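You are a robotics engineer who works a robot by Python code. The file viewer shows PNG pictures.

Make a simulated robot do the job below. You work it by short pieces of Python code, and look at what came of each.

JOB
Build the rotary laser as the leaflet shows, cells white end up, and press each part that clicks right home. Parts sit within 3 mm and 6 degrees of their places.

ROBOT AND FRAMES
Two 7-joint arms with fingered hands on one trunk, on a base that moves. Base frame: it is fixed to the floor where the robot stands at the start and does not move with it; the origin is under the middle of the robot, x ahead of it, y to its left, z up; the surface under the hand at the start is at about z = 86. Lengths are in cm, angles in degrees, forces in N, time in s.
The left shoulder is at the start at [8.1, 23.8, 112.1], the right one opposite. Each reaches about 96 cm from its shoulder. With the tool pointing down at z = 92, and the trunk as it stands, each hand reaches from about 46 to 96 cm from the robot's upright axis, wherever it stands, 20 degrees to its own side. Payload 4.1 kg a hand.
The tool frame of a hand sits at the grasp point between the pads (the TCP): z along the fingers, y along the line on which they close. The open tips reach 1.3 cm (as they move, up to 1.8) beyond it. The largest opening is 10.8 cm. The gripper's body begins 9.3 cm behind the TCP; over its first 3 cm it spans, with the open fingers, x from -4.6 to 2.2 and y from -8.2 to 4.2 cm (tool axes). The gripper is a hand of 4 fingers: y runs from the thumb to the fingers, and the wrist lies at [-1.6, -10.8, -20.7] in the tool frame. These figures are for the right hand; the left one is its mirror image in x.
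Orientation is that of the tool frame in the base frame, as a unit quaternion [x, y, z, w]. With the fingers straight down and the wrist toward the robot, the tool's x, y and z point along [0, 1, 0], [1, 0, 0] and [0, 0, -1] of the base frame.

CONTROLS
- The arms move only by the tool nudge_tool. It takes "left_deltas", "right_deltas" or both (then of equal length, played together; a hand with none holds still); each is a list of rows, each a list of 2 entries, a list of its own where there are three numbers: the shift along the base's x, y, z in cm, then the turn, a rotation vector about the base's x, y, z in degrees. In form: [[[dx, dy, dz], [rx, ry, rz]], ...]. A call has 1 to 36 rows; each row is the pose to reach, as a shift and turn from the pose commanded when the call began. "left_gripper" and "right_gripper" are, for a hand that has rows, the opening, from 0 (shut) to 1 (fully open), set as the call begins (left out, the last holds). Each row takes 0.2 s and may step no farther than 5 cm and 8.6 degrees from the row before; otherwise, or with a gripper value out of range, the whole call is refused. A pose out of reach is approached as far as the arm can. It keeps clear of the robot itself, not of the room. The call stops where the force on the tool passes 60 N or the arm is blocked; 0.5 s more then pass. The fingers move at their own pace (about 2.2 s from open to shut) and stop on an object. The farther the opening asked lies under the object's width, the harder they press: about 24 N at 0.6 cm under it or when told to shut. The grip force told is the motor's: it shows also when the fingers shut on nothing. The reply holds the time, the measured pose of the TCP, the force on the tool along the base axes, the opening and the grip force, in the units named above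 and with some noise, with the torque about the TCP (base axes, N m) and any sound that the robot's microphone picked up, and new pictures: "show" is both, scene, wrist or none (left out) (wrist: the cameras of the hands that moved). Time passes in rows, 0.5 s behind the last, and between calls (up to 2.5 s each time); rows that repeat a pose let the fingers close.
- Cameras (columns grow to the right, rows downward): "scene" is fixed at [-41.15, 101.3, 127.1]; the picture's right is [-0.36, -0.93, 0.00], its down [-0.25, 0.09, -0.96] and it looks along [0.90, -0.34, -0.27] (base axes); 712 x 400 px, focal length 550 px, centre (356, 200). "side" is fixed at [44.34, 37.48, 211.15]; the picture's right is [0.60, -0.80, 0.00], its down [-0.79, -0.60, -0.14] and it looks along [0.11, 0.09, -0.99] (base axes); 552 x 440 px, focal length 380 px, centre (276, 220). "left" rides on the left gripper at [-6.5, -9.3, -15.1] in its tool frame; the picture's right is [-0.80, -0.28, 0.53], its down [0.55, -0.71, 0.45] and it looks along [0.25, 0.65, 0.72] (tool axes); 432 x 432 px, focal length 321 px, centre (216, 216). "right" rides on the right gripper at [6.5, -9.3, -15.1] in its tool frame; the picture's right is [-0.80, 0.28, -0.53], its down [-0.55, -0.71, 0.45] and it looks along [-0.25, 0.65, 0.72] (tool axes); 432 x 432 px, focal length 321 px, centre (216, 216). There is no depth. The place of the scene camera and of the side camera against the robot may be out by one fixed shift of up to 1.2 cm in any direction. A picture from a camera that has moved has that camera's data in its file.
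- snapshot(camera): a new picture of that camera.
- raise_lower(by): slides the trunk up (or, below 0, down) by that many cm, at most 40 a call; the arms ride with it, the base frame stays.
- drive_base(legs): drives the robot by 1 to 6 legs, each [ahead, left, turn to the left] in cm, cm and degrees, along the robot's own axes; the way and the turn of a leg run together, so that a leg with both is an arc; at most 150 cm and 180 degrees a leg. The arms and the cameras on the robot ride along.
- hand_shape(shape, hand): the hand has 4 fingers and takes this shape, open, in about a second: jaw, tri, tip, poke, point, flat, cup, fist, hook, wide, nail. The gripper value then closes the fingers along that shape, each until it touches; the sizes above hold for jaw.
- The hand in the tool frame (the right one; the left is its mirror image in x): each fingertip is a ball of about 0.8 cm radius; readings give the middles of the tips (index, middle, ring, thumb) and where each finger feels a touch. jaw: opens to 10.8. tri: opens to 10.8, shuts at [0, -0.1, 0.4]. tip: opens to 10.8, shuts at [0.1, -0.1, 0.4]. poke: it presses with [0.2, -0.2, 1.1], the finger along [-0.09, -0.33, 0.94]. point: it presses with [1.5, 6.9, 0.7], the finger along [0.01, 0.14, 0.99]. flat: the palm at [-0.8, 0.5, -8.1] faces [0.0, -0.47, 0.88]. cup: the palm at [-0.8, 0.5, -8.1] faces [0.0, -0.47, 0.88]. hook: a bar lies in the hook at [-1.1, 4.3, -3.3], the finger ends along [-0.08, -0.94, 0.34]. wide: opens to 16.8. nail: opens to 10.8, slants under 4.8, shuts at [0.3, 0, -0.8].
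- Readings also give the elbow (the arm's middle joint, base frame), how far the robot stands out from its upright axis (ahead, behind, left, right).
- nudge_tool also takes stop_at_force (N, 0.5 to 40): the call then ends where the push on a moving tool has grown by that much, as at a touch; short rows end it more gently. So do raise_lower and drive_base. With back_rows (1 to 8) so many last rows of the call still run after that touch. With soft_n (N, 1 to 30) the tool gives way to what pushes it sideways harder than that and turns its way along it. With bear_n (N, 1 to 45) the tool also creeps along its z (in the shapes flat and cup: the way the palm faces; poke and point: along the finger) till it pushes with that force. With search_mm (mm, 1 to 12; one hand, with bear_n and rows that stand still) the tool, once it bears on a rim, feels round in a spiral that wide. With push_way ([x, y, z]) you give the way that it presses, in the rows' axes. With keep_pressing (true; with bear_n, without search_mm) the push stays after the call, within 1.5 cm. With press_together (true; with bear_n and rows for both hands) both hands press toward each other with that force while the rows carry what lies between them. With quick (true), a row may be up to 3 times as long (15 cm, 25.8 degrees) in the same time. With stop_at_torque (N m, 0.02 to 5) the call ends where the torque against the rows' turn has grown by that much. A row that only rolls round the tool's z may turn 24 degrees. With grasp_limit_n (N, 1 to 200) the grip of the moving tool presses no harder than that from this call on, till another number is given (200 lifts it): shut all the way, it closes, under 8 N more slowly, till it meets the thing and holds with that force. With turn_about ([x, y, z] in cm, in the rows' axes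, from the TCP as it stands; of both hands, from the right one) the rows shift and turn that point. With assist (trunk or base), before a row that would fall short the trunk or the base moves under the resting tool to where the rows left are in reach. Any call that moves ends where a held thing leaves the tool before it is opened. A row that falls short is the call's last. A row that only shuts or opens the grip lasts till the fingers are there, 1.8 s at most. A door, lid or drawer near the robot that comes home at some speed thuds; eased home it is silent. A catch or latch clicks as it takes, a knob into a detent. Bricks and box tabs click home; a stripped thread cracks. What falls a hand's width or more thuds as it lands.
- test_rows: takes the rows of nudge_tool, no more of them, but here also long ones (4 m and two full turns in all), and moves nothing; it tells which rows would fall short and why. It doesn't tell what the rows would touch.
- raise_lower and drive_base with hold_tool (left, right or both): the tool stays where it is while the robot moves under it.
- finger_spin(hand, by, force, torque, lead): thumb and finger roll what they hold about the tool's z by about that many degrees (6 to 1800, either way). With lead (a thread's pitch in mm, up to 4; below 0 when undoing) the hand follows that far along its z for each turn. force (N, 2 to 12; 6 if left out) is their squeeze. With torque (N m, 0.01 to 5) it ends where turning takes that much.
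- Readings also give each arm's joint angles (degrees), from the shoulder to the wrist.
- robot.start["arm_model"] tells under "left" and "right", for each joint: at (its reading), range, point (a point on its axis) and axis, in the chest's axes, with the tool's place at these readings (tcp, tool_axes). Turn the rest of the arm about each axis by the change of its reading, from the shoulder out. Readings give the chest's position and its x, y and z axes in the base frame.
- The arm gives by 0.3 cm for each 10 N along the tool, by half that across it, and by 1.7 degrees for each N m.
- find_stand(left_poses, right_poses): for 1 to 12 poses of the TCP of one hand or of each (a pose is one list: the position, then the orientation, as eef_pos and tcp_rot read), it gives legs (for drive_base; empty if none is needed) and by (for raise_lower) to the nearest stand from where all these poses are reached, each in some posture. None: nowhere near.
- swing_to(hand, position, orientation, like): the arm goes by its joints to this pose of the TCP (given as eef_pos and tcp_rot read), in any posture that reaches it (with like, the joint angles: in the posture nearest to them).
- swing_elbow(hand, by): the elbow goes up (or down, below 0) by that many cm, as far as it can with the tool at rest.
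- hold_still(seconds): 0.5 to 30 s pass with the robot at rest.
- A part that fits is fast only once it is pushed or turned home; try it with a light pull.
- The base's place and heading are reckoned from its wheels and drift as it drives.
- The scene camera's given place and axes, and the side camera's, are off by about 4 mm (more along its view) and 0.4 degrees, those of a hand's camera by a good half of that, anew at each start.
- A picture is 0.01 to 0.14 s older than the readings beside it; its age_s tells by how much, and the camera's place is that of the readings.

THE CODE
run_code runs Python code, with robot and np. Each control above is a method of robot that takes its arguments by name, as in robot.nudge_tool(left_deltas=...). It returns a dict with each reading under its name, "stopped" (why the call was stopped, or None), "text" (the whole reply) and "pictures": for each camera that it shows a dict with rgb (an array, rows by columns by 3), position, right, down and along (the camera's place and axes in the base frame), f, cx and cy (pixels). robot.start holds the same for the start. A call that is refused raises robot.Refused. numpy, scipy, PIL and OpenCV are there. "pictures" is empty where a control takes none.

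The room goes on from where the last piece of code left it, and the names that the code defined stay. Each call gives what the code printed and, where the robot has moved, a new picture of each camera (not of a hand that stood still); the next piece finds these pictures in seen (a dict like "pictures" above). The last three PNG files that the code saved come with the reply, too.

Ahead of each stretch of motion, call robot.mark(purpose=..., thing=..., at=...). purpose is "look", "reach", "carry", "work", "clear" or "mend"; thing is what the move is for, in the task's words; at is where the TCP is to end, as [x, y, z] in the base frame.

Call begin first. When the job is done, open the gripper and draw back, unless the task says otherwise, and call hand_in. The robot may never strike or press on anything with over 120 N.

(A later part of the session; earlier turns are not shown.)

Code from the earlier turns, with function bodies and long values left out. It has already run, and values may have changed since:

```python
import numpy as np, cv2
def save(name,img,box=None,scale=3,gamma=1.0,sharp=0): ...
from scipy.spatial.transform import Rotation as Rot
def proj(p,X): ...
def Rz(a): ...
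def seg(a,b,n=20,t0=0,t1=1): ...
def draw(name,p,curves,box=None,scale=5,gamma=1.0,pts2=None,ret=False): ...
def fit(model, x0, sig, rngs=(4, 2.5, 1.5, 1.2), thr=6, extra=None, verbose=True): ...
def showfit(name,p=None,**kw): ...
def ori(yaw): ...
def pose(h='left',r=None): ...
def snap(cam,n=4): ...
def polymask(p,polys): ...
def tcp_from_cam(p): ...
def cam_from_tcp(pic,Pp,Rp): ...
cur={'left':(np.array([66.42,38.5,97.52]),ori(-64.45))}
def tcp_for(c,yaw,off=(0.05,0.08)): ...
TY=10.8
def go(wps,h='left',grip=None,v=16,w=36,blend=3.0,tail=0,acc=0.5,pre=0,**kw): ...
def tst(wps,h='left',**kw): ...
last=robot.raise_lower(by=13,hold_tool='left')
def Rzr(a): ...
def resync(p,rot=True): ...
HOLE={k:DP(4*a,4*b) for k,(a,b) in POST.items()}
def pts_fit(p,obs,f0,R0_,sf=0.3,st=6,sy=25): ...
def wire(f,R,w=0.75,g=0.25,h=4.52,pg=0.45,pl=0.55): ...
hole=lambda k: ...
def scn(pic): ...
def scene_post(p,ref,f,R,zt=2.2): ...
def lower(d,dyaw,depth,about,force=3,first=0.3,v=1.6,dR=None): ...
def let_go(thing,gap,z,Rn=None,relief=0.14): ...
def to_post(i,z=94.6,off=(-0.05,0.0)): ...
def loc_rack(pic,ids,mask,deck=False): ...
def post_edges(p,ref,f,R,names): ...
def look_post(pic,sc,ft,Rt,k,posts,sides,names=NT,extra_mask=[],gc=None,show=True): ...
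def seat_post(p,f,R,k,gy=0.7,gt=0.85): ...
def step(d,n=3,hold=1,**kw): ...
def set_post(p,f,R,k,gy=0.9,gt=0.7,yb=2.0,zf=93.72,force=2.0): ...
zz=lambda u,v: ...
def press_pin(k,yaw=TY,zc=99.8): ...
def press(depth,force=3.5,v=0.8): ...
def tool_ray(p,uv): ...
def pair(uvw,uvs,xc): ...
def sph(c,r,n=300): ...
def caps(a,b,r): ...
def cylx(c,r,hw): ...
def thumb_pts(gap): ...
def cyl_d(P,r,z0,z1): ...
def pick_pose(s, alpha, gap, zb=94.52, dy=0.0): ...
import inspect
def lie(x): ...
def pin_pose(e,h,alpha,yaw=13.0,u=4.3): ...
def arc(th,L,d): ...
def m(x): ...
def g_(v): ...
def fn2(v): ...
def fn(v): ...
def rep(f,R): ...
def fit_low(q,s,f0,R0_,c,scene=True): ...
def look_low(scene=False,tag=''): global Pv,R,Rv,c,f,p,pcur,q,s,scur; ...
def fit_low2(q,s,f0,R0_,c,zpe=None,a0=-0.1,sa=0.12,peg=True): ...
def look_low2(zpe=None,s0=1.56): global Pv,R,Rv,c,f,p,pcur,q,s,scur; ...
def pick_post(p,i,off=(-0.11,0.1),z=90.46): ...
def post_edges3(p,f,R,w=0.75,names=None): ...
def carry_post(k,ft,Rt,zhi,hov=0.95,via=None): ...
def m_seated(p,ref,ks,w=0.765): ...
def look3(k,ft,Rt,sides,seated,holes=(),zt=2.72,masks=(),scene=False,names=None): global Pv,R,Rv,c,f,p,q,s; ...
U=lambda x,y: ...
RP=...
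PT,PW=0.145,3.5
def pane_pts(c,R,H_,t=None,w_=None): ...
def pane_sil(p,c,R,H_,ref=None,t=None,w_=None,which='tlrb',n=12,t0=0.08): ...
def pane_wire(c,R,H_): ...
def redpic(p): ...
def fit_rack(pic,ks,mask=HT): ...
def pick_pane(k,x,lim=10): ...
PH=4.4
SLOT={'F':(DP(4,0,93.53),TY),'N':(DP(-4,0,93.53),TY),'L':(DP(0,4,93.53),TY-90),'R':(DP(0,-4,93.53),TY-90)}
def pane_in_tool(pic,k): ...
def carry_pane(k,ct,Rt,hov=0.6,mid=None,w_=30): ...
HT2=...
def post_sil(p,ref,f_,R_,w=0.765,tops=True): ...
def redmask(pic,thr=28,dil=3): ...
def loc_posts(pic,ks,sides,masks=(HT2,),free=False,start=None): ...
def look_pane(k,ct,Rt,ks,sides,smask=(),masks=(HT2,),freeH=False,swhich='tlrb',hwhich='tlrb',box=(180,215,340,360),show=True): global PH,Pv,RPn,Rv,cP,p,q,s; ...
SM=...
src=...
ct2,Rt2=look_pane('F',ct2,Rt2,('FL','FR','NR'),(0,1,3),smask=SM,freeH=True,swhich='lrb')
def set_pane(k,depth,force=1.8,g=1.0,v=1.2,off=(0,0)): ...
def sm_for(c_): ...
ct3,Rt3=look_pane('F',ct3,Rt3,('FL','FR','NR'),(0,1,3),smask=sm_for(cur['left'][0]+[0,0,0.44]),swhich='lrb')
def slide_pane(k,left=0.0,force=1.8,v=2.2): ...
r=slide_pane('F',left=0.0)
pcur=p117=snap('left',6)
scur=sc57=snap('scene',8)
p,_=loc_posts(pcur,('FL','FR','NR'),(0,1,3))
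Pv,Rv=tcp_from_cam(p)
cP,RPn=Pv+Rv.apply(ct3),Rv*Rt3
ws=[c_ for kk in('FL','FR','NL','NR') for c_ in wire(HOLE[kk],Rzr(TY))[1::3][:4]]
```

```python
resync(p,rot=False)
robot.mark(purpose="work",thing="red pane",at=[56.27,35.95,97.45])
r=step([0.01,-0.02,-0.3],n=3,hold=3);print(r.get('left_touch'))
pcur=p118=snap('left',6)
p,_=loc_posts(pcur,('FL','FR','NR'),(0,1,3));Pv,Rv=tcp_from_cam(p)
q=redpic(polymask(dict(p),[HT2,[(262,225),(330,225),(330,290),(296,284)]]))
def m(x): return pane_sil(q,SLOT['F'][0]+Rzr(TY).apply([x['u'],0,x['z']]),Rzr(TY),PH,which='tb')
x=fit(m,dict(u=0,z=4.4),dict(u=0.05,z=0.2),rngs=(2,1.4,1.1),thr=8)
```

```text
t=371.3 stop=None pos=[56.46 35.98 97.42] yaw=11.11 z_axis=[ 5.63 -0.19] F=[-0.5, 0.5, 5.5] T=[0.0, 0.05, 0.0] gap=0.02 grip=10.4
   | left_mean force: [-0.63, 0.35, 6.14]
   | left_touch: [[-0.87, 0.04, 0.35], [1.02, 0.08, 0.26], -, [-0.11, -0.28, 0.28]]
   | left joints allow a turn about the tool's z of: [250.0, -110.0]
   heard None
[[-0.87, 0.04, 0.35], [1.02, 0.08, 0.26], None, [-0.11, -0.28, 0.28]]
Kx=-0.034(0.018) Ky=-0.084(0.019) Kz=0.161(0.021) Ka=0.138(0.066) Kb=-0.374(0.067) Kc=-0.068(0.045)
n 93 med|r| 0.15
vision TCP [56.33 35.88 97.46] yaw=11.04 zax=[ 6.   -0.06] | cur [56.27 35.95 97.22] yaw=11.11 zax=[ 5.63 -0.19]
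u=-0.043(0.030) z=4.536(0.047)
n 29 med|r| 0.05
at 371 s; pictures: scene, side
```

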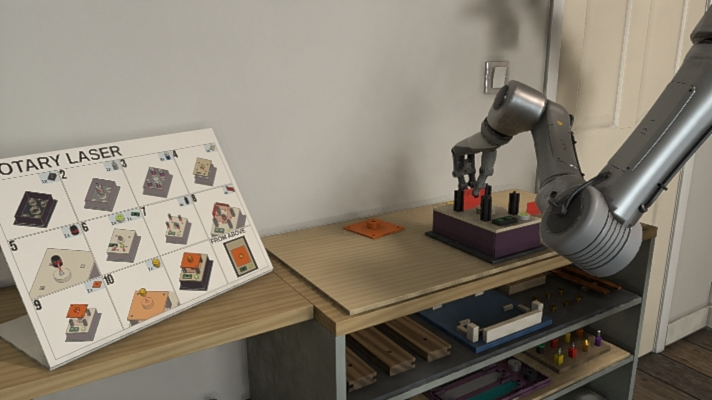

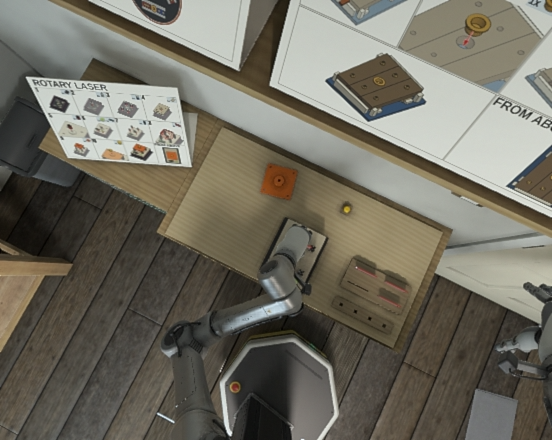

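```python
scur=sc58=snap('scene',16)
s=redpic(scn(scur))
def bot(s_,c_,R_,t0,t1): F=pane_pts(c_,R_,PH);return (s_,seg(F(-1,1,1),F(-1,-1,1),14,t0,t1))
def m(x):
    c_=SLOT['F'][0]+Rzr(TY).apply([x['u'],0,x['z']]);return pane_sil(q,c_,Rzr(TY),PH,which='b')+[bot(s,c_+[0,0,0.065],Rzr(TY),0.22,0.6)]
x=fit(m,dict(u=0,z=4.4),dict(u=0.2,z=0.2),rngs=(2,1.4,1.1),thr=8)
c_=SLOT['F'][0]+[0,0,4.4]
draw('b.png',s,pane_wire(c_,Rzr(TY),PH)+wire(HOLE['FL'],Rzr(TY)),box=(450,195,490,220),scale=26,gamma=0.8,pts2=fit.E[1][0])
draw('a.png',q,pane_wire(c_,Rzr(TY),PH)+wire(HOLE['FR'],Rzr(TY)),box=(245,210,335,310),scale=10,gamma=0.5)
save('c.png',q['rgb'],box=(245,210,335,310),scale=10,gamma=0.5)
```

```text
u=0.038(0.021) z=4.394(0.033)
n 36 med|r| 0.02
b.png box (450, 195, 490, 220) scale 26
a.png box (245, 210, 335, 310) scale 10
at 371 s; pictures: b.png, a.png, c.png
```

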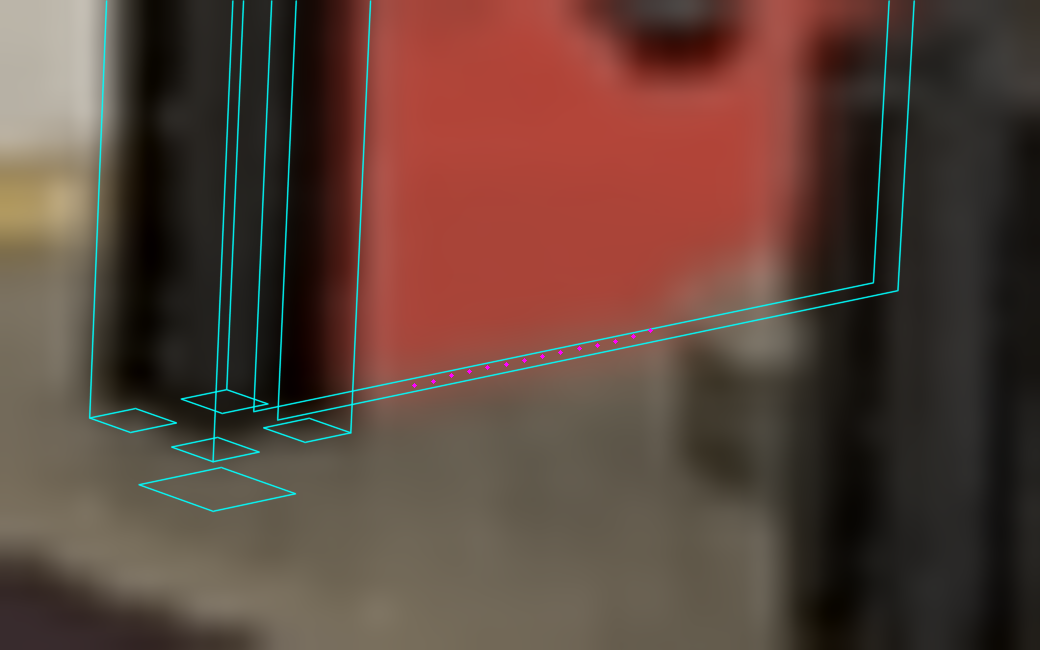

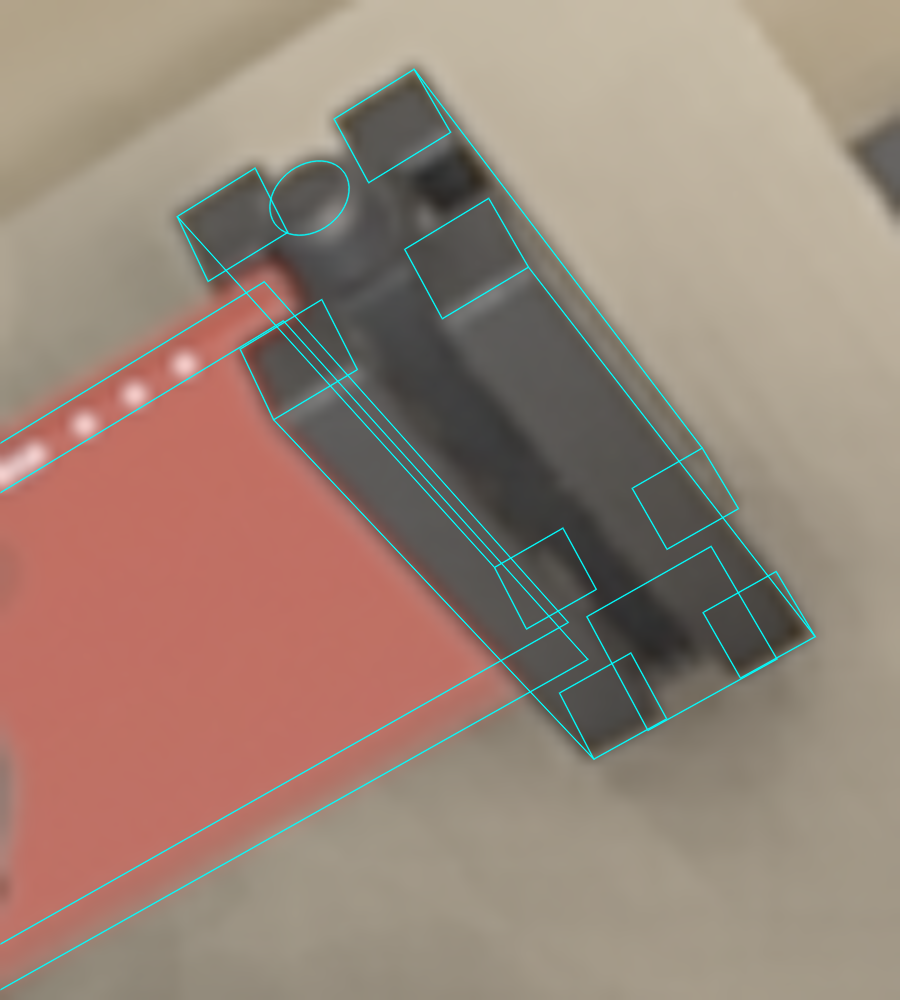

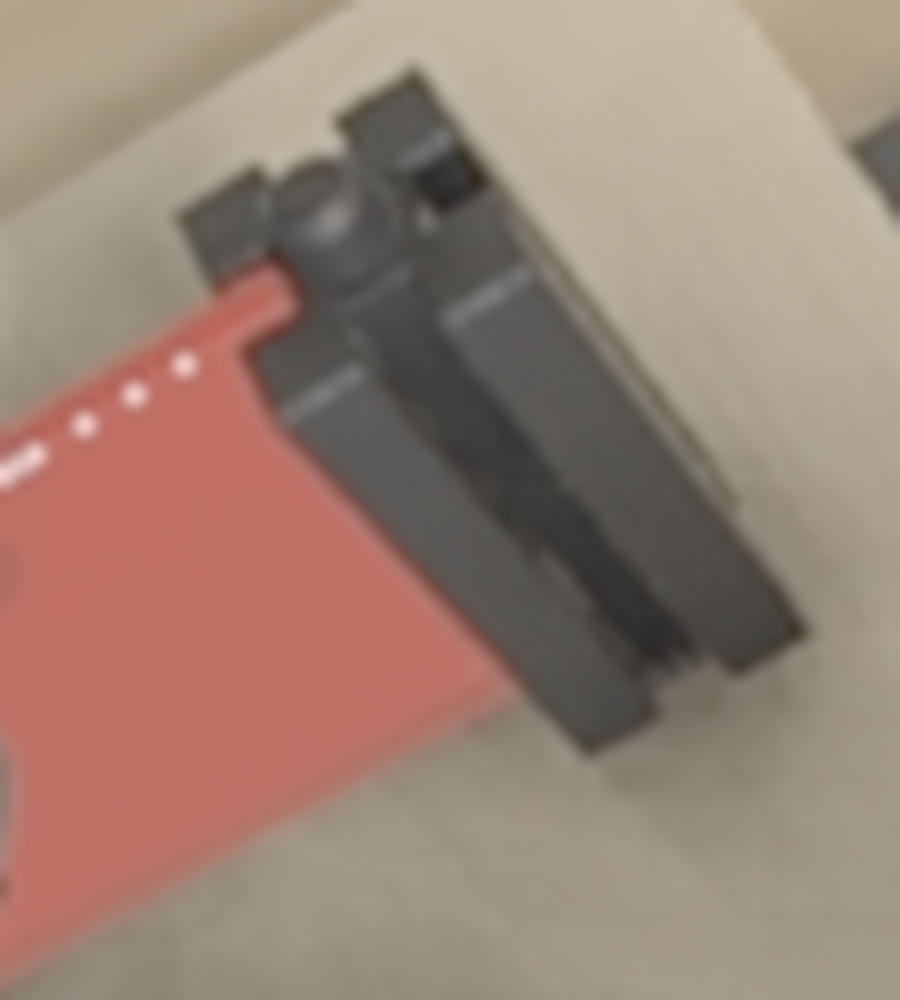

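```python
ctF,RtF_=ct3,Rt3
def leave_to(k,zh=94.4,wps=None,w_=40):
    Pc,Rc=cur['left']
    robot.mark(purpose="clear",thing="red pane",at=[float(Pc[0]),float(Pc[1]),100.6])
    r=go([((Pc[0],Pc[1],100.4),None)],grip=1.1,pre=1,v=7,acc=0.6);print(r.get('heard'),r.get('left_touch'))
    if r.get('heard') or r['stopped'] or r.get('left_touch'): return r
    T=tcp_for([*RP[k],zh],TY,off=(0.02,0.0))
    wp=(wps or [((Pc[0]+0.2*(T[0]-Pc[0]),Pc[1]+0.25*(T[1]-Pc[1]),101.6),ori(TY))])+[((T[0]-0.2,T[1]+2.0,99.0),ori(TY)),(T,None)]
    tst(wp);robot.mark(purpose="reach",thing="red pane",at=[float(T[0]),float(T[1]),91.0])
    r=go(wp,grip=2.0,v=15,w=w_,blend=2.5,acc=0.6,tail=1);print(r.get('heard'));return r
r=leave_to('FL')
p119=snap('left',6);sc59=snap('scene',8)
x,q=fit_rack(p119,('FL','NR','FR'))
showfit('a.png',box=(190,130,432,355),scale=4.5,gamma=0.7)
save('b.png',sc59['rgb'],box=(430,170,600,250),scale=7,gamma=0.6)
```

```text
t=374.6 stop=None pos=[ 56.52  35.85 100.33] yaw=10.96 z_axis=[ 5.57 -0.44] F=[-0.4, 0.1, -0.3] T=[0.02, -0.03, -0.02] gap=1.17 grip=0.0
   | left joints allow a turn about the tool's z of: [250.0, -100.0]
None None
9 every row is in reach
t=378.2 stop=None pos=[62.21 13.76 94.4 ] yaw=10.87 z_axis=[-0.16 -0.02] F=[0.6, 0.3, 0.2] T=[0.02, 0.03, 0.02] gap=2.01 grip=0.1
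   | left joints allow a turn about the tool's z of: [250.0, -60.0]
None
z=91.469(0.044) zr=88.203(0.046) FLx=61.968(0.024) FLy=13.540(0.012) FLw=10.674(0.232) FLt=1.204(0.549) NRx=59.036(0.050) NRy=2.428(0.011) NRw=11.117(1.006) NRt=0.135(0.331) FRx=63.885(0.024) FRy=3.359(0.008) FRw=10.679(0.179) FRt=1.002(0.540)
n 108 med|r| 0.04
a.png box (190, 130, 432, 355) scale 4.5
at 378 s; pictures: scene, left, side, a.png, b.png
```

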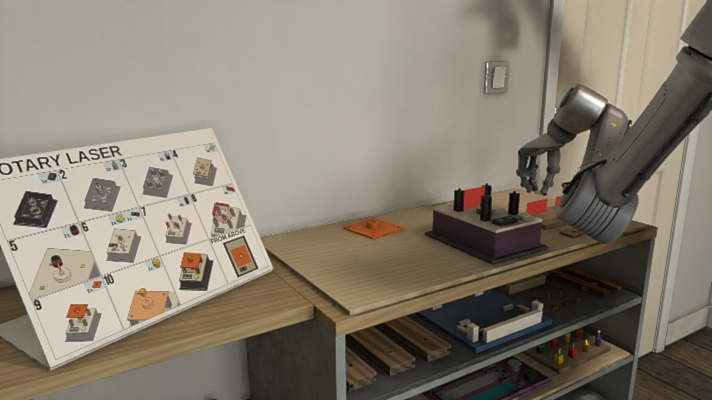

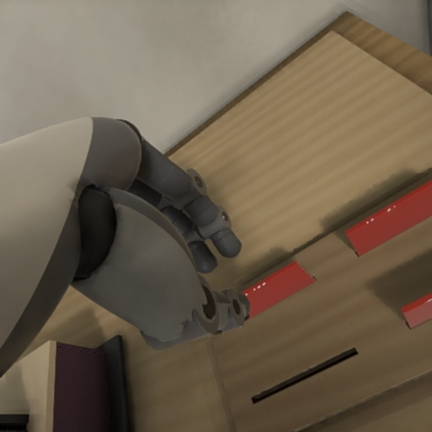

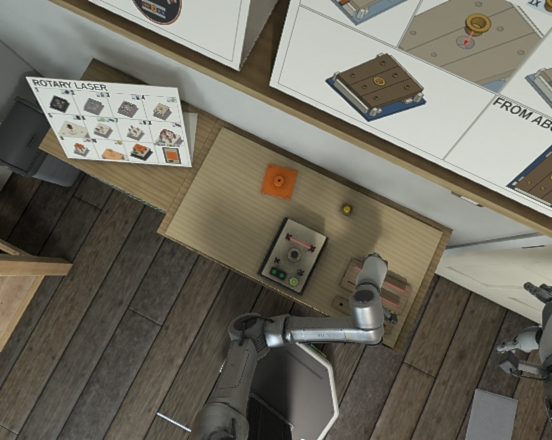

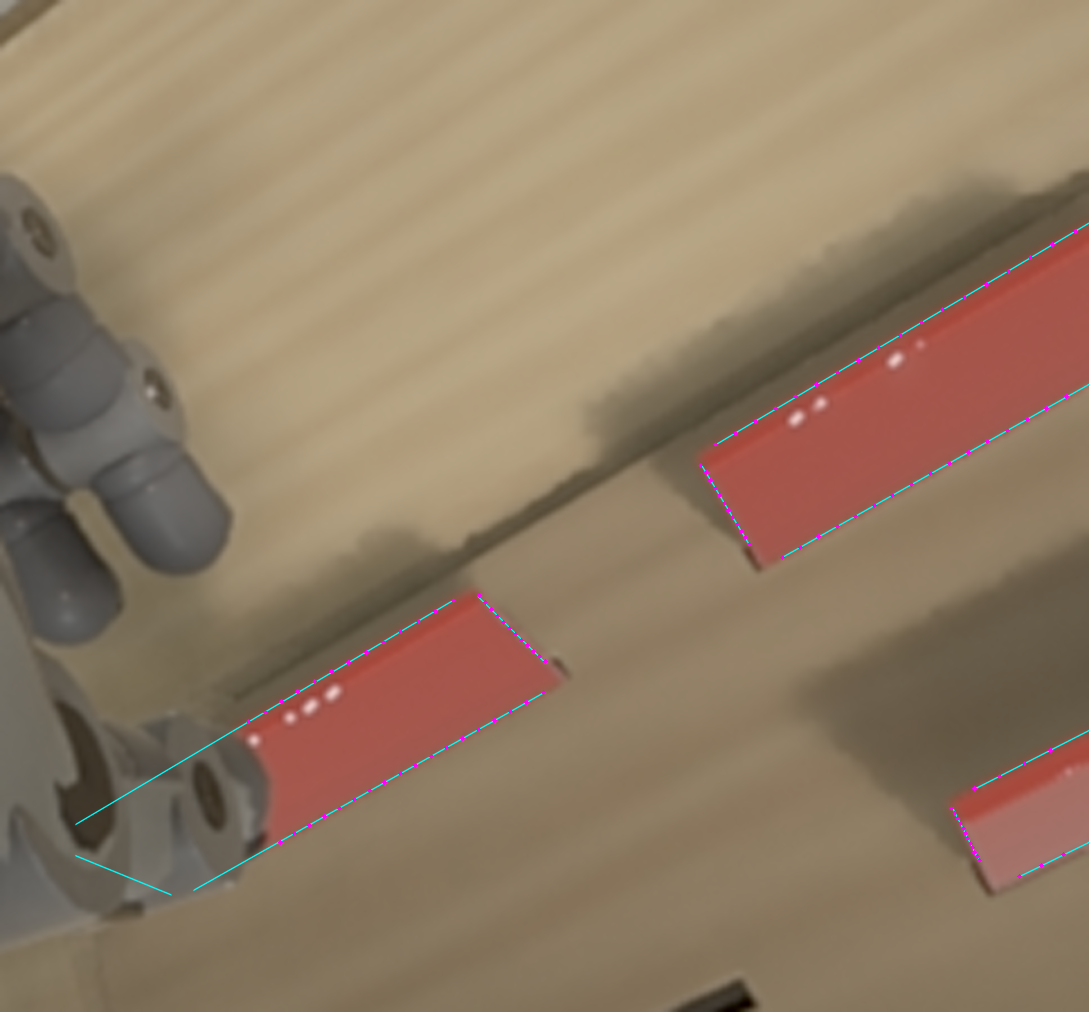

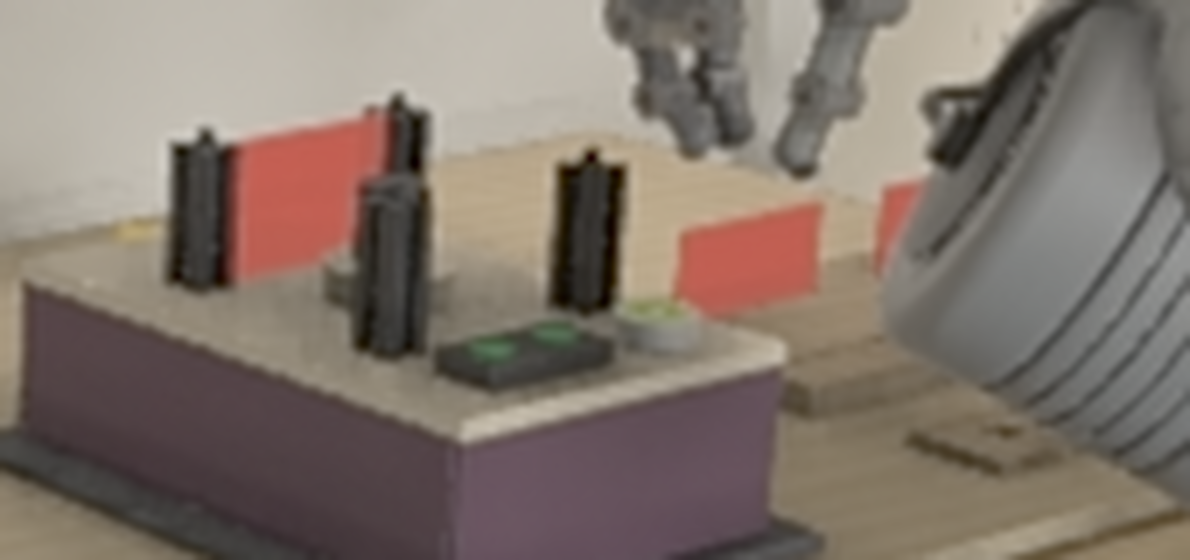

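```python
r=pick_pane('FL',x);print(r.get('heard'))
p120=snap('left',6)
RP['FL']=np.array([x['FLx'],x['FLy']])
ct,Rt=pane_in_tool(p120,'FL')
def antic(ct,Rt):
    # the pane swings about the pinch to the attitude seen with the first one
    return ct+[0,0.04,0],Rot.from_rotvec(0.8*(RtF_*Rt.inv()).as_rotvec())*Rt
ct,Rt=antic(ct,Rt);print(Rt.apply([0,0,57.3]),Rt.apply([57.3,0,0]))
if r.get('left_touch') and not r.get('heard'):
    r=carry_pane('R',ct,Rt,hov=0.65,mid=ori(TY-30),w_=38);print(r.get('heard'),r.get('left_touch'),r['left_elbow'])
    pcur=p121=snap('left',6);scur=sc61=snap('scene',8)
    save('a.png',p121['rgb'],box=(100,150,432,432),scale=3.2,gamma=0.7)
    save('b.png',sc61['rgb'],box=(440,140,540,225),scale=11,gamma=0.7)
```

```text
t=379.5 stop=None pos=[62.24 13.47 90.92] yaw=10.87 z_axis=[-0.16 -0.02] F=[0.4, -0.7, -0.6] T=[0.01, 0.03, 0.01] gap=2.01 grip=0.1
   | left joints allow a turn about the tool's z of: [250.0, -70.0]
t=381.4 stop=None pos=[62.24 13.48 90.9 ] yaw=10.71 z_axis=[-0.16 -0.02] F=[0.5, -0.7, 0.1] T=[-0.02, -0.03, -0.01] gap=0.09 grip=10.6
   | left_mean force: [0.04, -0.04, 0.14]
   | left_touch: [[-0.89, 0.11, 0.47], [0.96, 0.12, 0.44], -, [-0.1, -0.22, 0.35]]
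   | left joints allow a turn about the tool's z of: [250.0, -70.0]
[[-0.93, 0.7, 0.28], [0.98, 0.54, 0.35], [2.65, -0.72, -6.6], [-0.05, -0.83, 0.31]] [('left_touch', [[-0.89, 0.11, 0.47], [0.96, 0.12, 0.44], None, [-0.1, -0.22, 0.35]])]
None
z=91.490(0.045) zr=88.190(0.047) FLx=62.009(0.034) FLy=13.646(0.015) FLw=11.072(0.413) FLt=1.538(0.702)
n 32 med|r| 0.07
top middle in tool [ 0.12  0.06 -0.47] up [  0.02   1.38 -57.28] normal [ 0.36 57.28  1.38]
[ -0.69   4.84 -57.09] [ 0.15 57.1   4.83]
16 every row is in reach
t=382.7 stop=None pos=[62.16 13.66 92.57] yaw=10.87 z_axis=[-0.16 -0.02] F=[0.3, 0.2, 0.5] T=[-0.03, -0.03, 0.0] gap=0.0 grip=10.0
   | left_touch: [[-0.92, 0.19, 0.39], [0.88, 0.03, 0.41], -, [0.01, -0.18, 0.3]]
   | left joints allow a turn about the tool's z of: [250.0, -70.0]
t=387.6 stop=None pos=[ 53.22  31.13 102.56] yaw=-79.06 z_axis=[-0.03 -4.49] F=[-1.2, -0.2, 0.3] T=[-0.01, 0.01, -0.01] gap=0.06 grip=9.8
   | left_touch: [[-0.99, 0.18, 0.37], [0.93, -0.12, 0.41], -, [-0.04, -0.18, 0.32]]
   | left joints allow a turn about the tool's z of: [160.0, -120.0]
None [[-0.99, 0.18, 0.37], [0.93, -0.12, 0.41], None, [-0.04, -0.18, 0.32]] [20.26, 53.66, 114.01]
at 388 s; pictures: scene, left, side, a.png, b.png
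```

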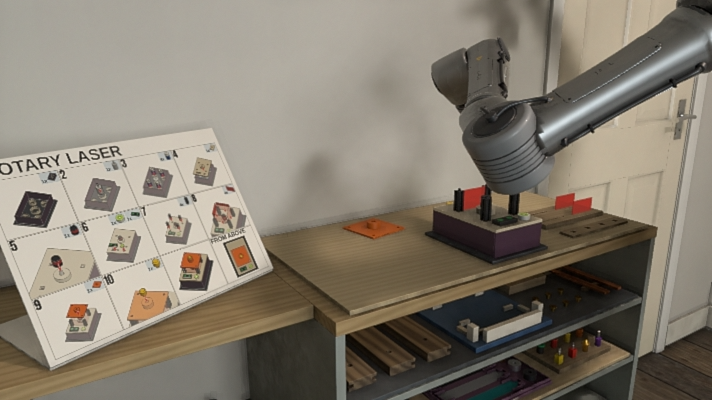

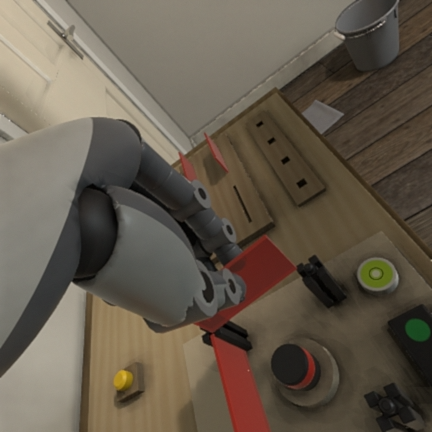

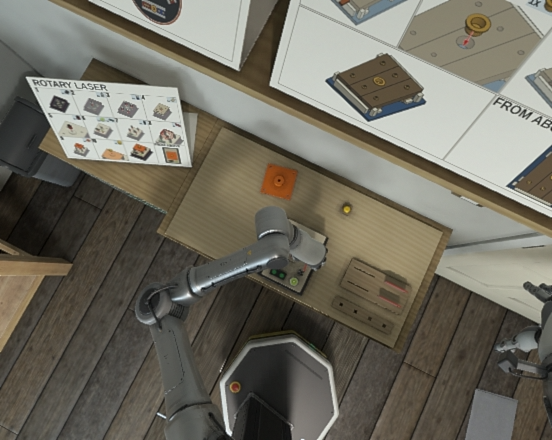

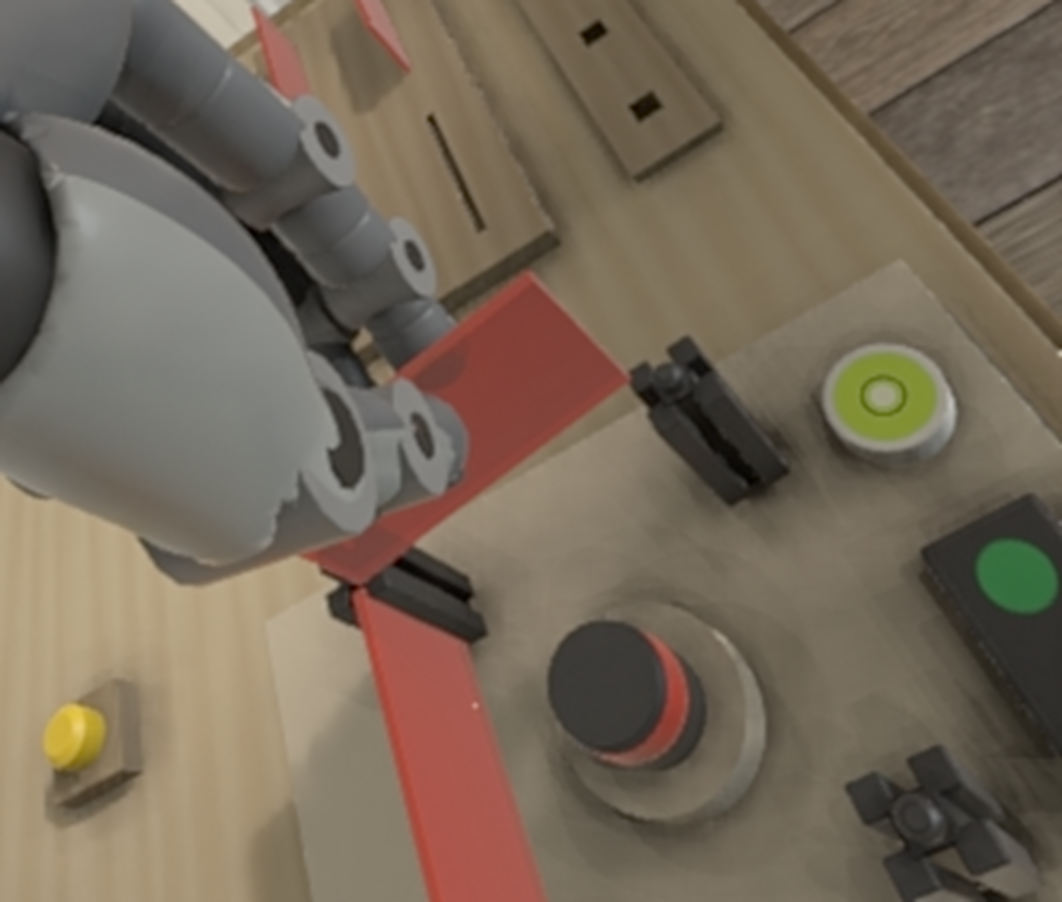

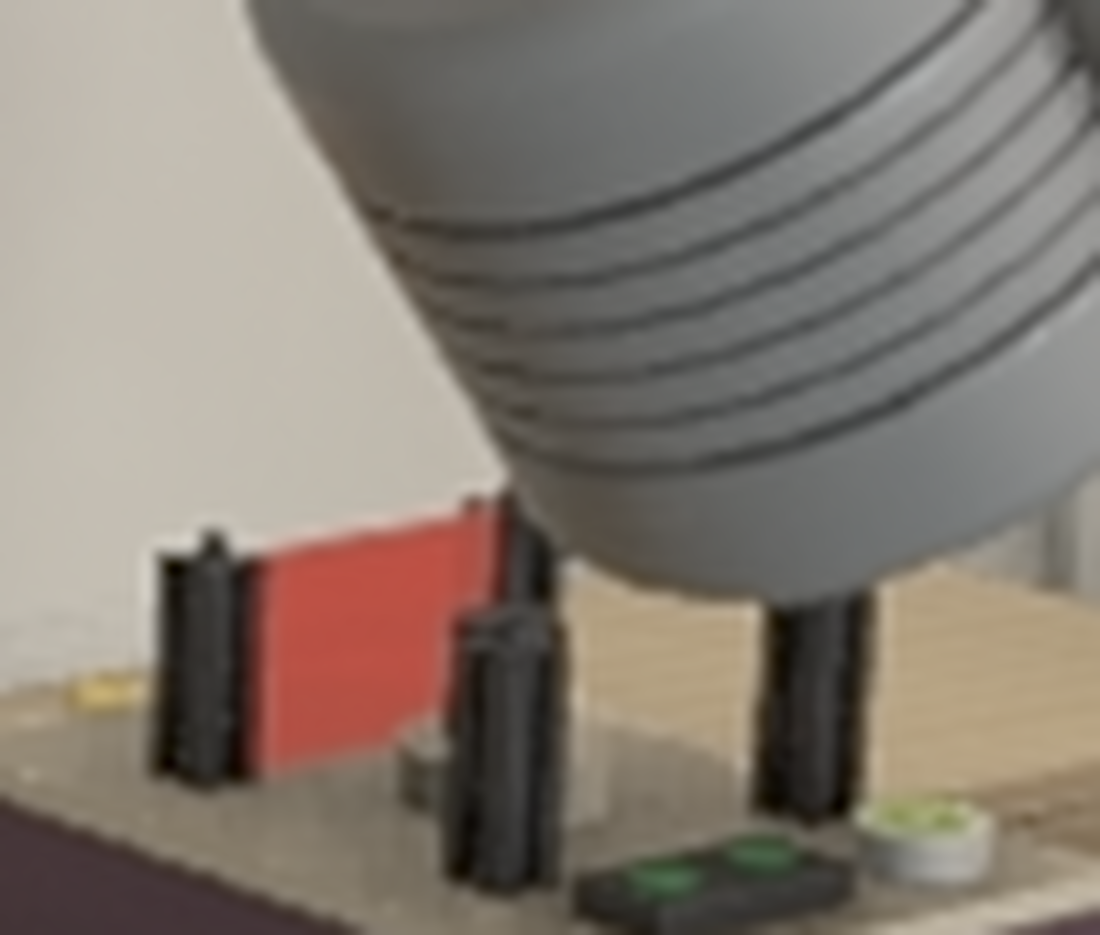

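```python
def look_pane1(k,ct,Rt,ks,sides,obs=None,masks=(HT2,),pmask=(),zt=-0.45,hwhich='tlrb',box=(180,215,340,360),show=True,sy=0.08,smask=None,swhich='lrb'):
    global p,q,s,cP,RPn,Pv,Rv
    p,_=loc_posts(pcur,ks,sides,masks=masks)
    if show: showfit('c.png',box=(150,130,432,432),scale=3.4,gamma=0.6)
    Pv,Rv=tcp_from_cam(p);q=redpic(polymask(dict(p),list(masks)+list(pmask)))
    c0,R0_=Pv+Rv.apply(ct),Rv*Rt
    if obs: c0,R0_=pts_fit(q,[((a*PT,b*PW,-z*PH),np.array(uv)) for (a,b,z),uv in obs],c0,R0_,sf=0.08,st=6,sy=10)
    RR=lambda x:Rot.from_rotvec(np.radians([x['ra'],x['rb'],x['rc']]))*R0_;CC=lambda x:np.array([x['x'],x['y'],x['z']])
    if smask is not None: s=redpic(polymask(scn(scur),list(smask)))
    def m(x):
        o=pane_sil(q,CC(x),RR(x),PH,ref=(c0,R0_),which=hwhich,n=16,t0=0.04)
        if smask is not None: o+=pane_sil(s,CC(x)+x['su']*s['right']+x['sv']*s['down'],RR(x),PH-0.05,ref=(c0,R0_),w_=PW-x['sb'],which=swhich,n=10)
        return o
    def ex(x):
        a=Rv.inv().apply(CC(x)-Pv);b=Rv.inv().apply(CC(x)-RR(x).apply([0,0,0.8])-Pv);return np.array([(a[2]-zt)/0.05,(b[1]-0.01)/sy])
    sg=dict(x=0.2,y=0.2,z=0.2,ra=4,rb=4,rc=4)
    if smask is not None: sg.update(su=0.03,sv=0.03,sb=0.04)
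    x=fit(m,dict(x=c0[0],y=c0[1],z=c0[2],ra=0,rb=0,rc=0,su=-0.015,sv=-0.015,sb=0.085),sg,rngs=(3,2,1.5,1.2),thr=6,extra=ex)
    cP,RPn=CC(x),RR(x)
    S,yw=SLOT[k];Rs=Rzr(yw);F=pane_pts(cP,RPn,PH)
    for nm,b,z in(('bottom +',1,1),('bottom -',-1,1),('top mid',0,0)): print(nm,np.round(Rs.inv().apply(F(0,b,z)-S)-[0,b*PW,4.52],3))
    print('rot in slot frame (pitch,swing,yaw)',np.round(np.degrees((Rs.inv()*RPn).as_rotvec()),2),'top in tool',Rv.inv().apply(cP-Pv),'up in tool',(Rv.inv()*RPn).apply([0,0,57.3])[:2])
    if show:
        ws=[c_ for kk in('FL','FR','NL','NR') for c_ in wire(HOLE[kk],Rzr(TY))[1::3][:4]]
        draw('a.png',q,pane_wire(cP,RPn,PH)+ws,box=box,scale=1000/(box[2]-box[0]),gamma=0.6,pts2=np.vstack([e_[0][e_[2]] for m_,e_ in zip(fit.M,fit.E) if m_[0] is q]))
        if smask is not None:
            uv=proj(s,cP[None])[0].astype(int)
            draw('b.png',s,pane_wire(cP,RPn,PH)+ws,box=(uv[0]-30,uv[1]-10,uv[0]+30,uv[1]+40),scale=16,gamma=0.7,pts2=np.vstack([e_[0][e_[2]] for m_,e_ in zip(fit.M,fit.E) if m_[0] is s]))
    return Rv.inv().apply(cP-Pv),Rv.inv()*RPn
obs=[((1,-1,0),(265.6,235.0)),((-1,-1,1),(296.3,269.1)),((-1,1,1),(211.9,332.8))]
ct2,Rt2=look_pane1('R',ct,Rt,('FR','NR','NL'),(0,2,3),obs=obs)
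# check of the hand-only fit on the first pane, where the scene camera gave the answer
keep=(pcur,cur['left'],last)
```

```text
Kx=0.047(0.023) Ky=0.318(0.029) Kz=-0.058(0.030) Ka=-0.313(0.086) Kb=-0.284(0.065) Kc=-0.102(0.050)
n 106 med|r| 0.2
vision TCP [ 53.15  31.38 102.65] yaw=-79.18 zax=[ 0.24 -4.8 ] | cur [ 53.05  31.15 102.62] yaw=-79.06 zax=[-0.03 -4.49]
c.png box (150, 130, 432, 432) scale 3.4
[-0.2 -0.2  0.1  0.1 -0.1 -0.1]
x=53.206(0.013) y=31.405(0.027) z=103.097(0.034) ra=0.375(0.231) rb=0.754(0.210) rc=-0.105(0.206)
n 61 med|r| 0.08
bottom + [-0.64  0.07  0.66]
bottom - [0.32 0.14 0.64]
top mid [-0.28  0.08  5.05]
rot in slot frame (pitch,swing,yaw) [ 0.23 -1.56  7.91] top in tool [ 0.06  0.02 -0.44] up in tool [-0.99  3.22]
a.png box (180, 215, 340, 360) scale 6.25
at 388 s; pictures: c.png, a.png
```

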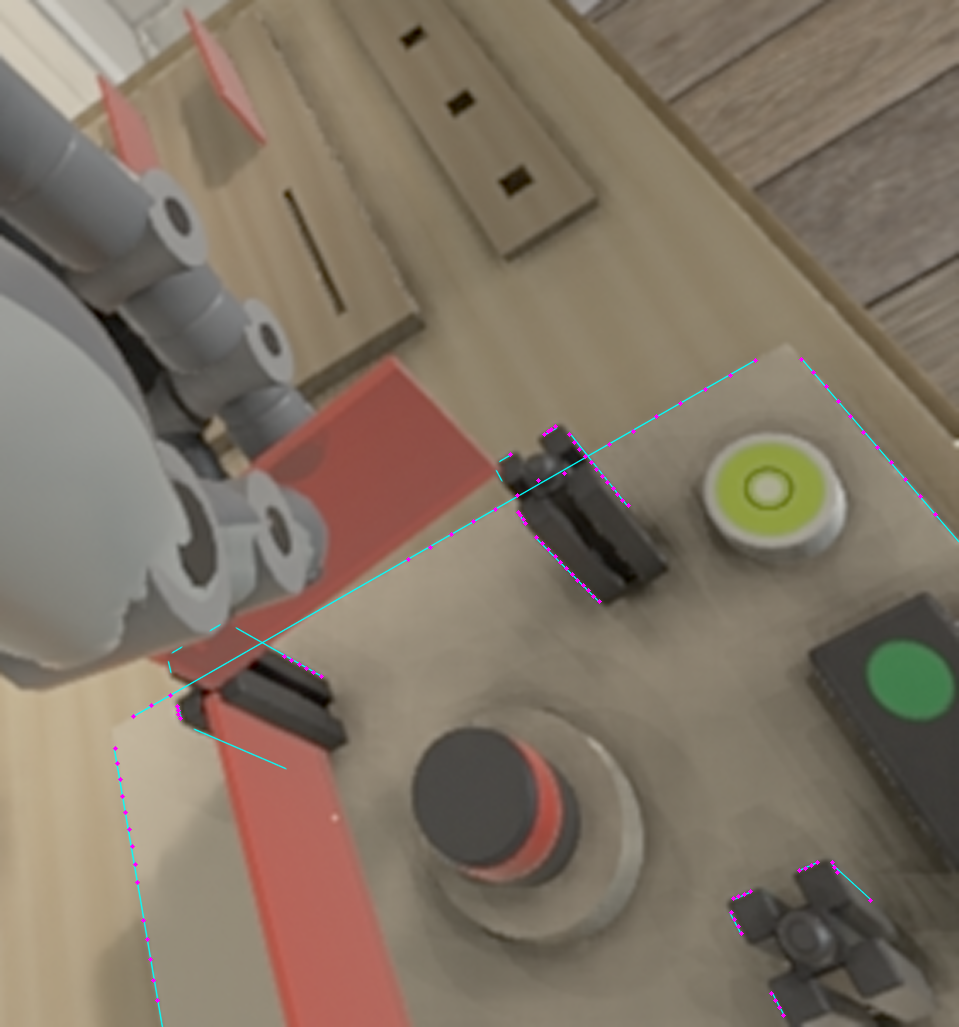

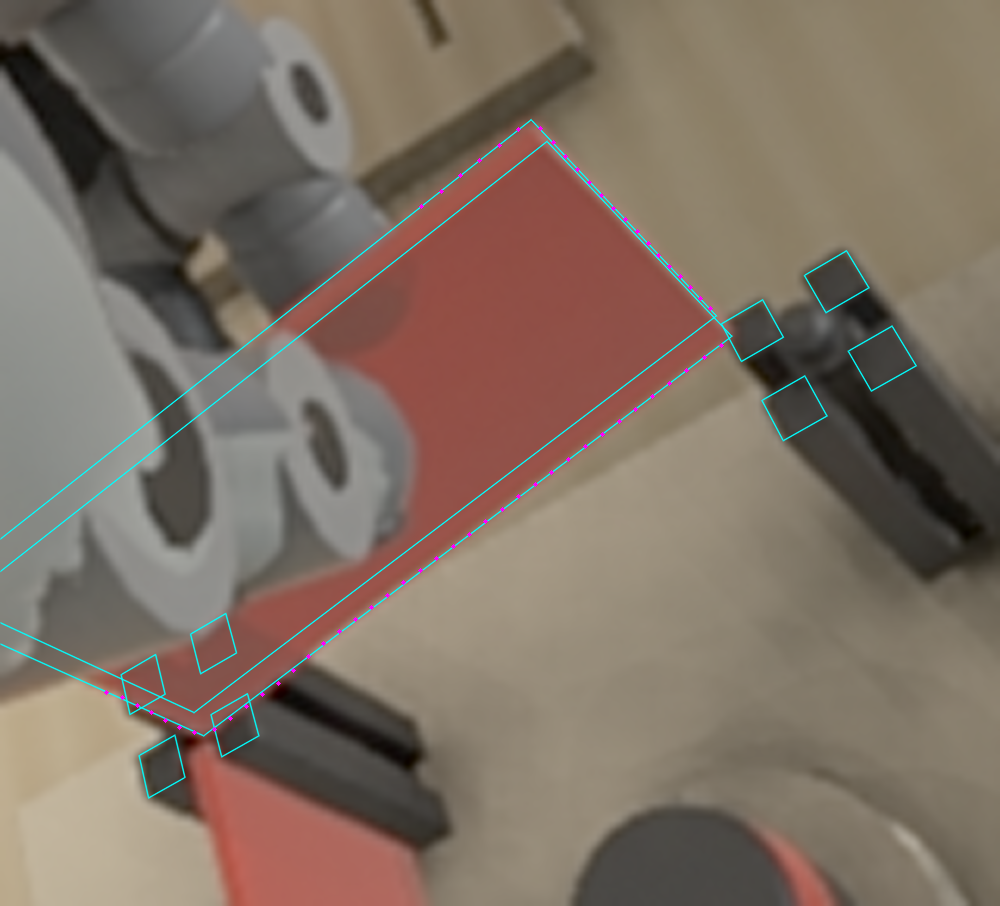

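```python
r=set_pane('R',-0.25,v=2.0);print(r.get('left_touch'))
pcur=p122=snap('left',6);scur=sc62=snap('scene',4)
ct3,Rt3=look_pane1('R',ct2,Rt2,('FR','NR','NL'),(0,2,3))
```

```text
t=389.3 stop=None pos=[ 53.23  30.93 102.19] yaw=-86.75 z_axis=[-1.05 -3.35] F=[-0.6, 0.0, 0.1] T=[0.0, -0.01, -0.03] gap=0.01 grip=9.6
   | left_touch: [[-1.0, 0.23, 0.41], [0.92, -0.02, 0.41], -, [0.01, -0.24, 0.26]]
   | left joints allow a turn about the tool's z of: [150.0, -130.0]
went down 0.37 None
[[-1.0, 0.23, 0.41], [0.92, -0.02, 0.41], None, [0.01, -0.24, 0.26]]
Kx=-0.004(0.021) Ky=0.083(0.032) Kz=-0.109(0.027) Ka=-0.361(0.098) Kb=-0.214(0.060) Kc=-0.005(0.042)
n 127 med|r| 0.2
vision TCP [ 53.16  31.1  102.23] yaw=-86.77 zax=[-0.84 -3.71] | cur [ 53.11  31.1  102.26] yaw=-86.75 zax=[-1.05 -3.35]
c.png box (150, 130, 432, 432) scale 3.4
x=53.204(0.012) y=31.131(0.030) z=102.700(0.036) ra=-0.671(0.236) rb=-0.672(0.251) rc=0.832(0.214)
n 61 med|r| 0.08
bottom + [0.01 0.06 0.28]
bottom - [0.15 0.06 0.23]
top mid [-0.01  0.03  4.65]
rot in slot frame (pitch,swing,yaw) [ 0.42 -1.21  1.12] top in tool [ 0.04 -0.   -0.47] up in tool [-1.64  2.52]
a.png box (180, 215, 340, 360) scale 6.25
at 389 s; pictures: scene, left, side, c.png, a.png
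```

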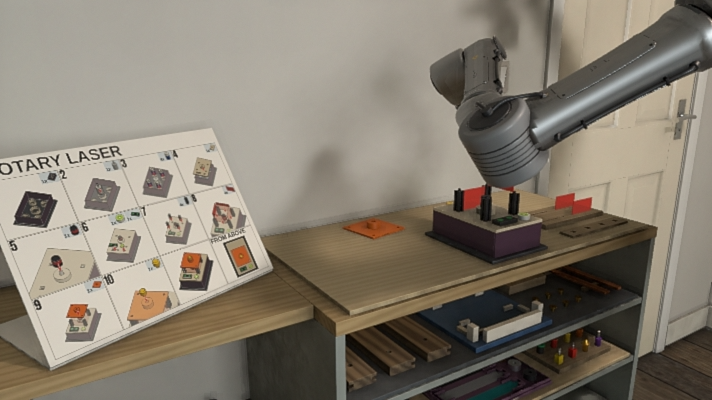

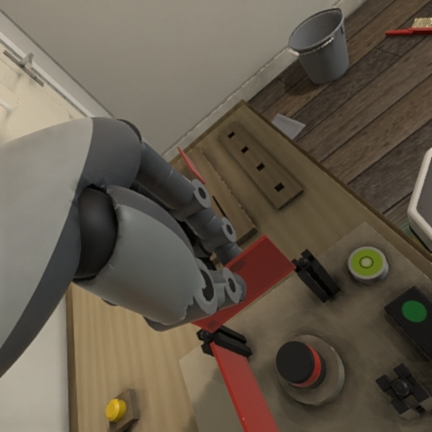

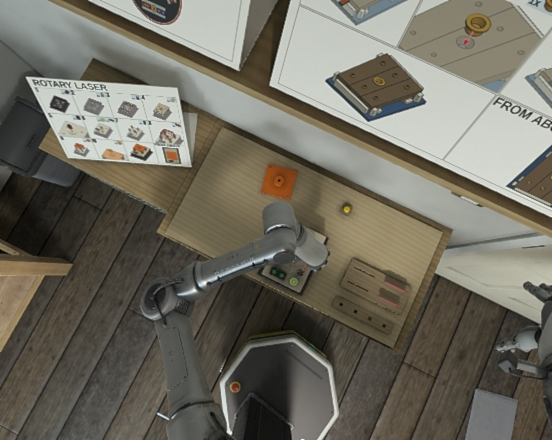

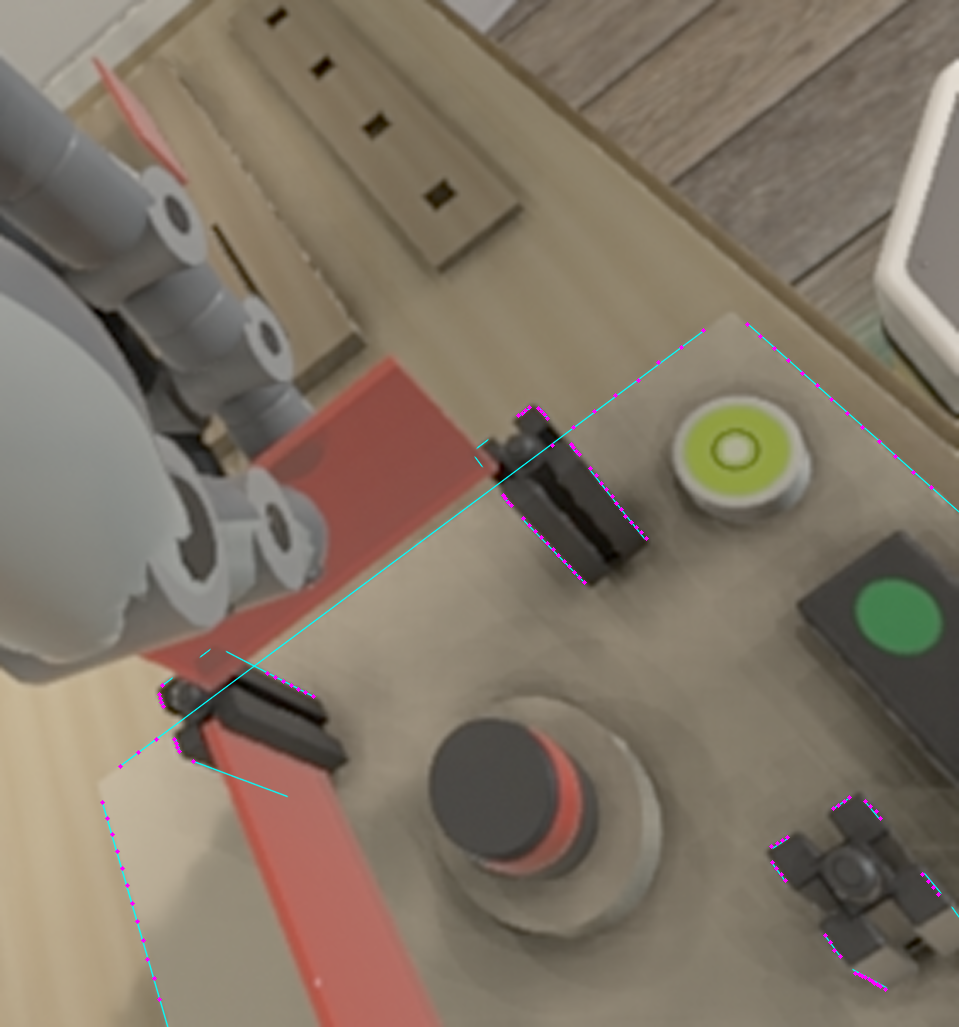

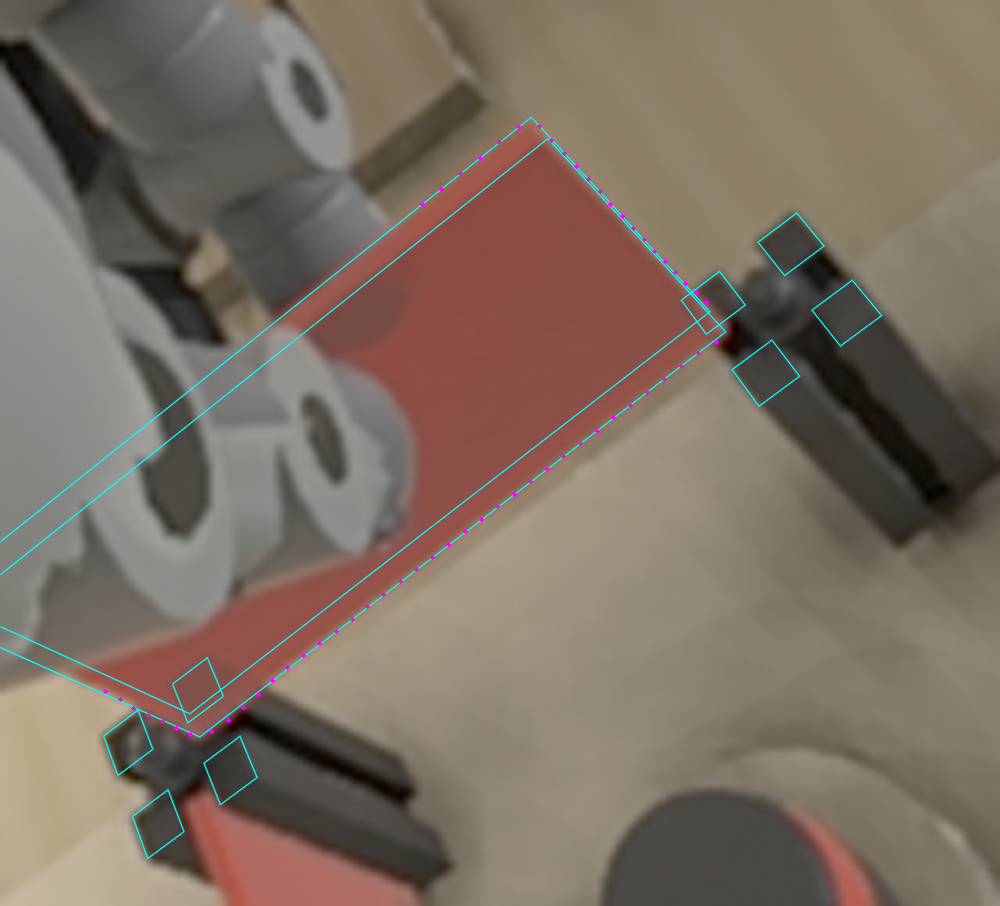

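```python
r=set_pane('R',0.6,g=1.15,off=(0.0,0.0));print(r.get('left_touch'))
pcur=p123=snap('left',6);scur=sc63=snap('scene',4)
def post_masks(p_,ks,pad=2):
    o=[]
    for k in ks:
        P=np.array([HOLE[k]+Rzr(TY).apply([a*0.8,b*0.8,z]) for a in(1,-1) for b in(1,-1) for z in(0,4.6)]);uv=proj(p_,P)
        hh=cv2.convexHull(np.float32(uv))[:,0];cc=hh.mean(0);o.append([tuple(t+pad*(t-cc)/np.linalg.norm(t-cc)) for t in hh])
    return o
pm=post_masks(cam_from_tcp(pcur,cur['left'][0],pose()[1]),('FR','NR'),0.5)
ct3,Rt3=look_pane1('R',ct3,Rt3,('FR','NR','NL'),(0,2,3),pmask=pm)
```

```text
t=391.0 stop=None pos=[ 53.22  30.91 101.33] yaw=-88.25 z_axis=[-1.69 -1.97] F=[-0.1, -0.1, 0.2] T=[0.0, 0.0, -0.02] gap=0.02 grip=9.8
   | left_touch: [[-1.02, 0.17, 0.34], [0.96, -0.07, 0.41], -, [0.01, -0.22, 0.31]]
   | left joints allow a turn about the tool's z of: [150.0, -130.0]
went down 0.86 None
[[-1.02, 0.17, 0.34], [0.96, -0.07, 0.41], None, [0.01, -0.22, 0.31]]
Kx=-0.129(0.020) Ky=0.053(0.030) Kz=-0.080(0.025) Ka=-0.364(0.093) Kb=-0.175(0.058) Kc=0.066(0.038)
n 128 med|r| 0.2
vision TCP [ 53.06  31.05 101.38] yaw=-88.19 zax=[-1.51 -2.34] | cur [ 53.13  31.08 101.38] yaw=-88.25 zax=[-1.69 -1.97]
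c.png box (150, 130, 432, 432) scale 3.4
x=53.132(0.016) y=31.053(0.035) z=101.823(0.044) ra=1.030(0.297) rb=0.854(0.598) rc=0.281(0.413)
n 41 med|r| 0.03
bottom + [-0.05 -0.1  -0.66]
bottom - [-0.06 -0.1  -0.59]
top mid [ 0.05 -0.06  3.77]
rot in slot frame (pitch,swing,yaw) [-0.56  1.39 -0.05] top in tool [ 0.06  0.01 -0.44] up in tool [-0.81  3.57]
a.png box (180, 215, 340, 360) scale 6.25
at 391 s; pictures: scene, left, side, c.png, a.png
```

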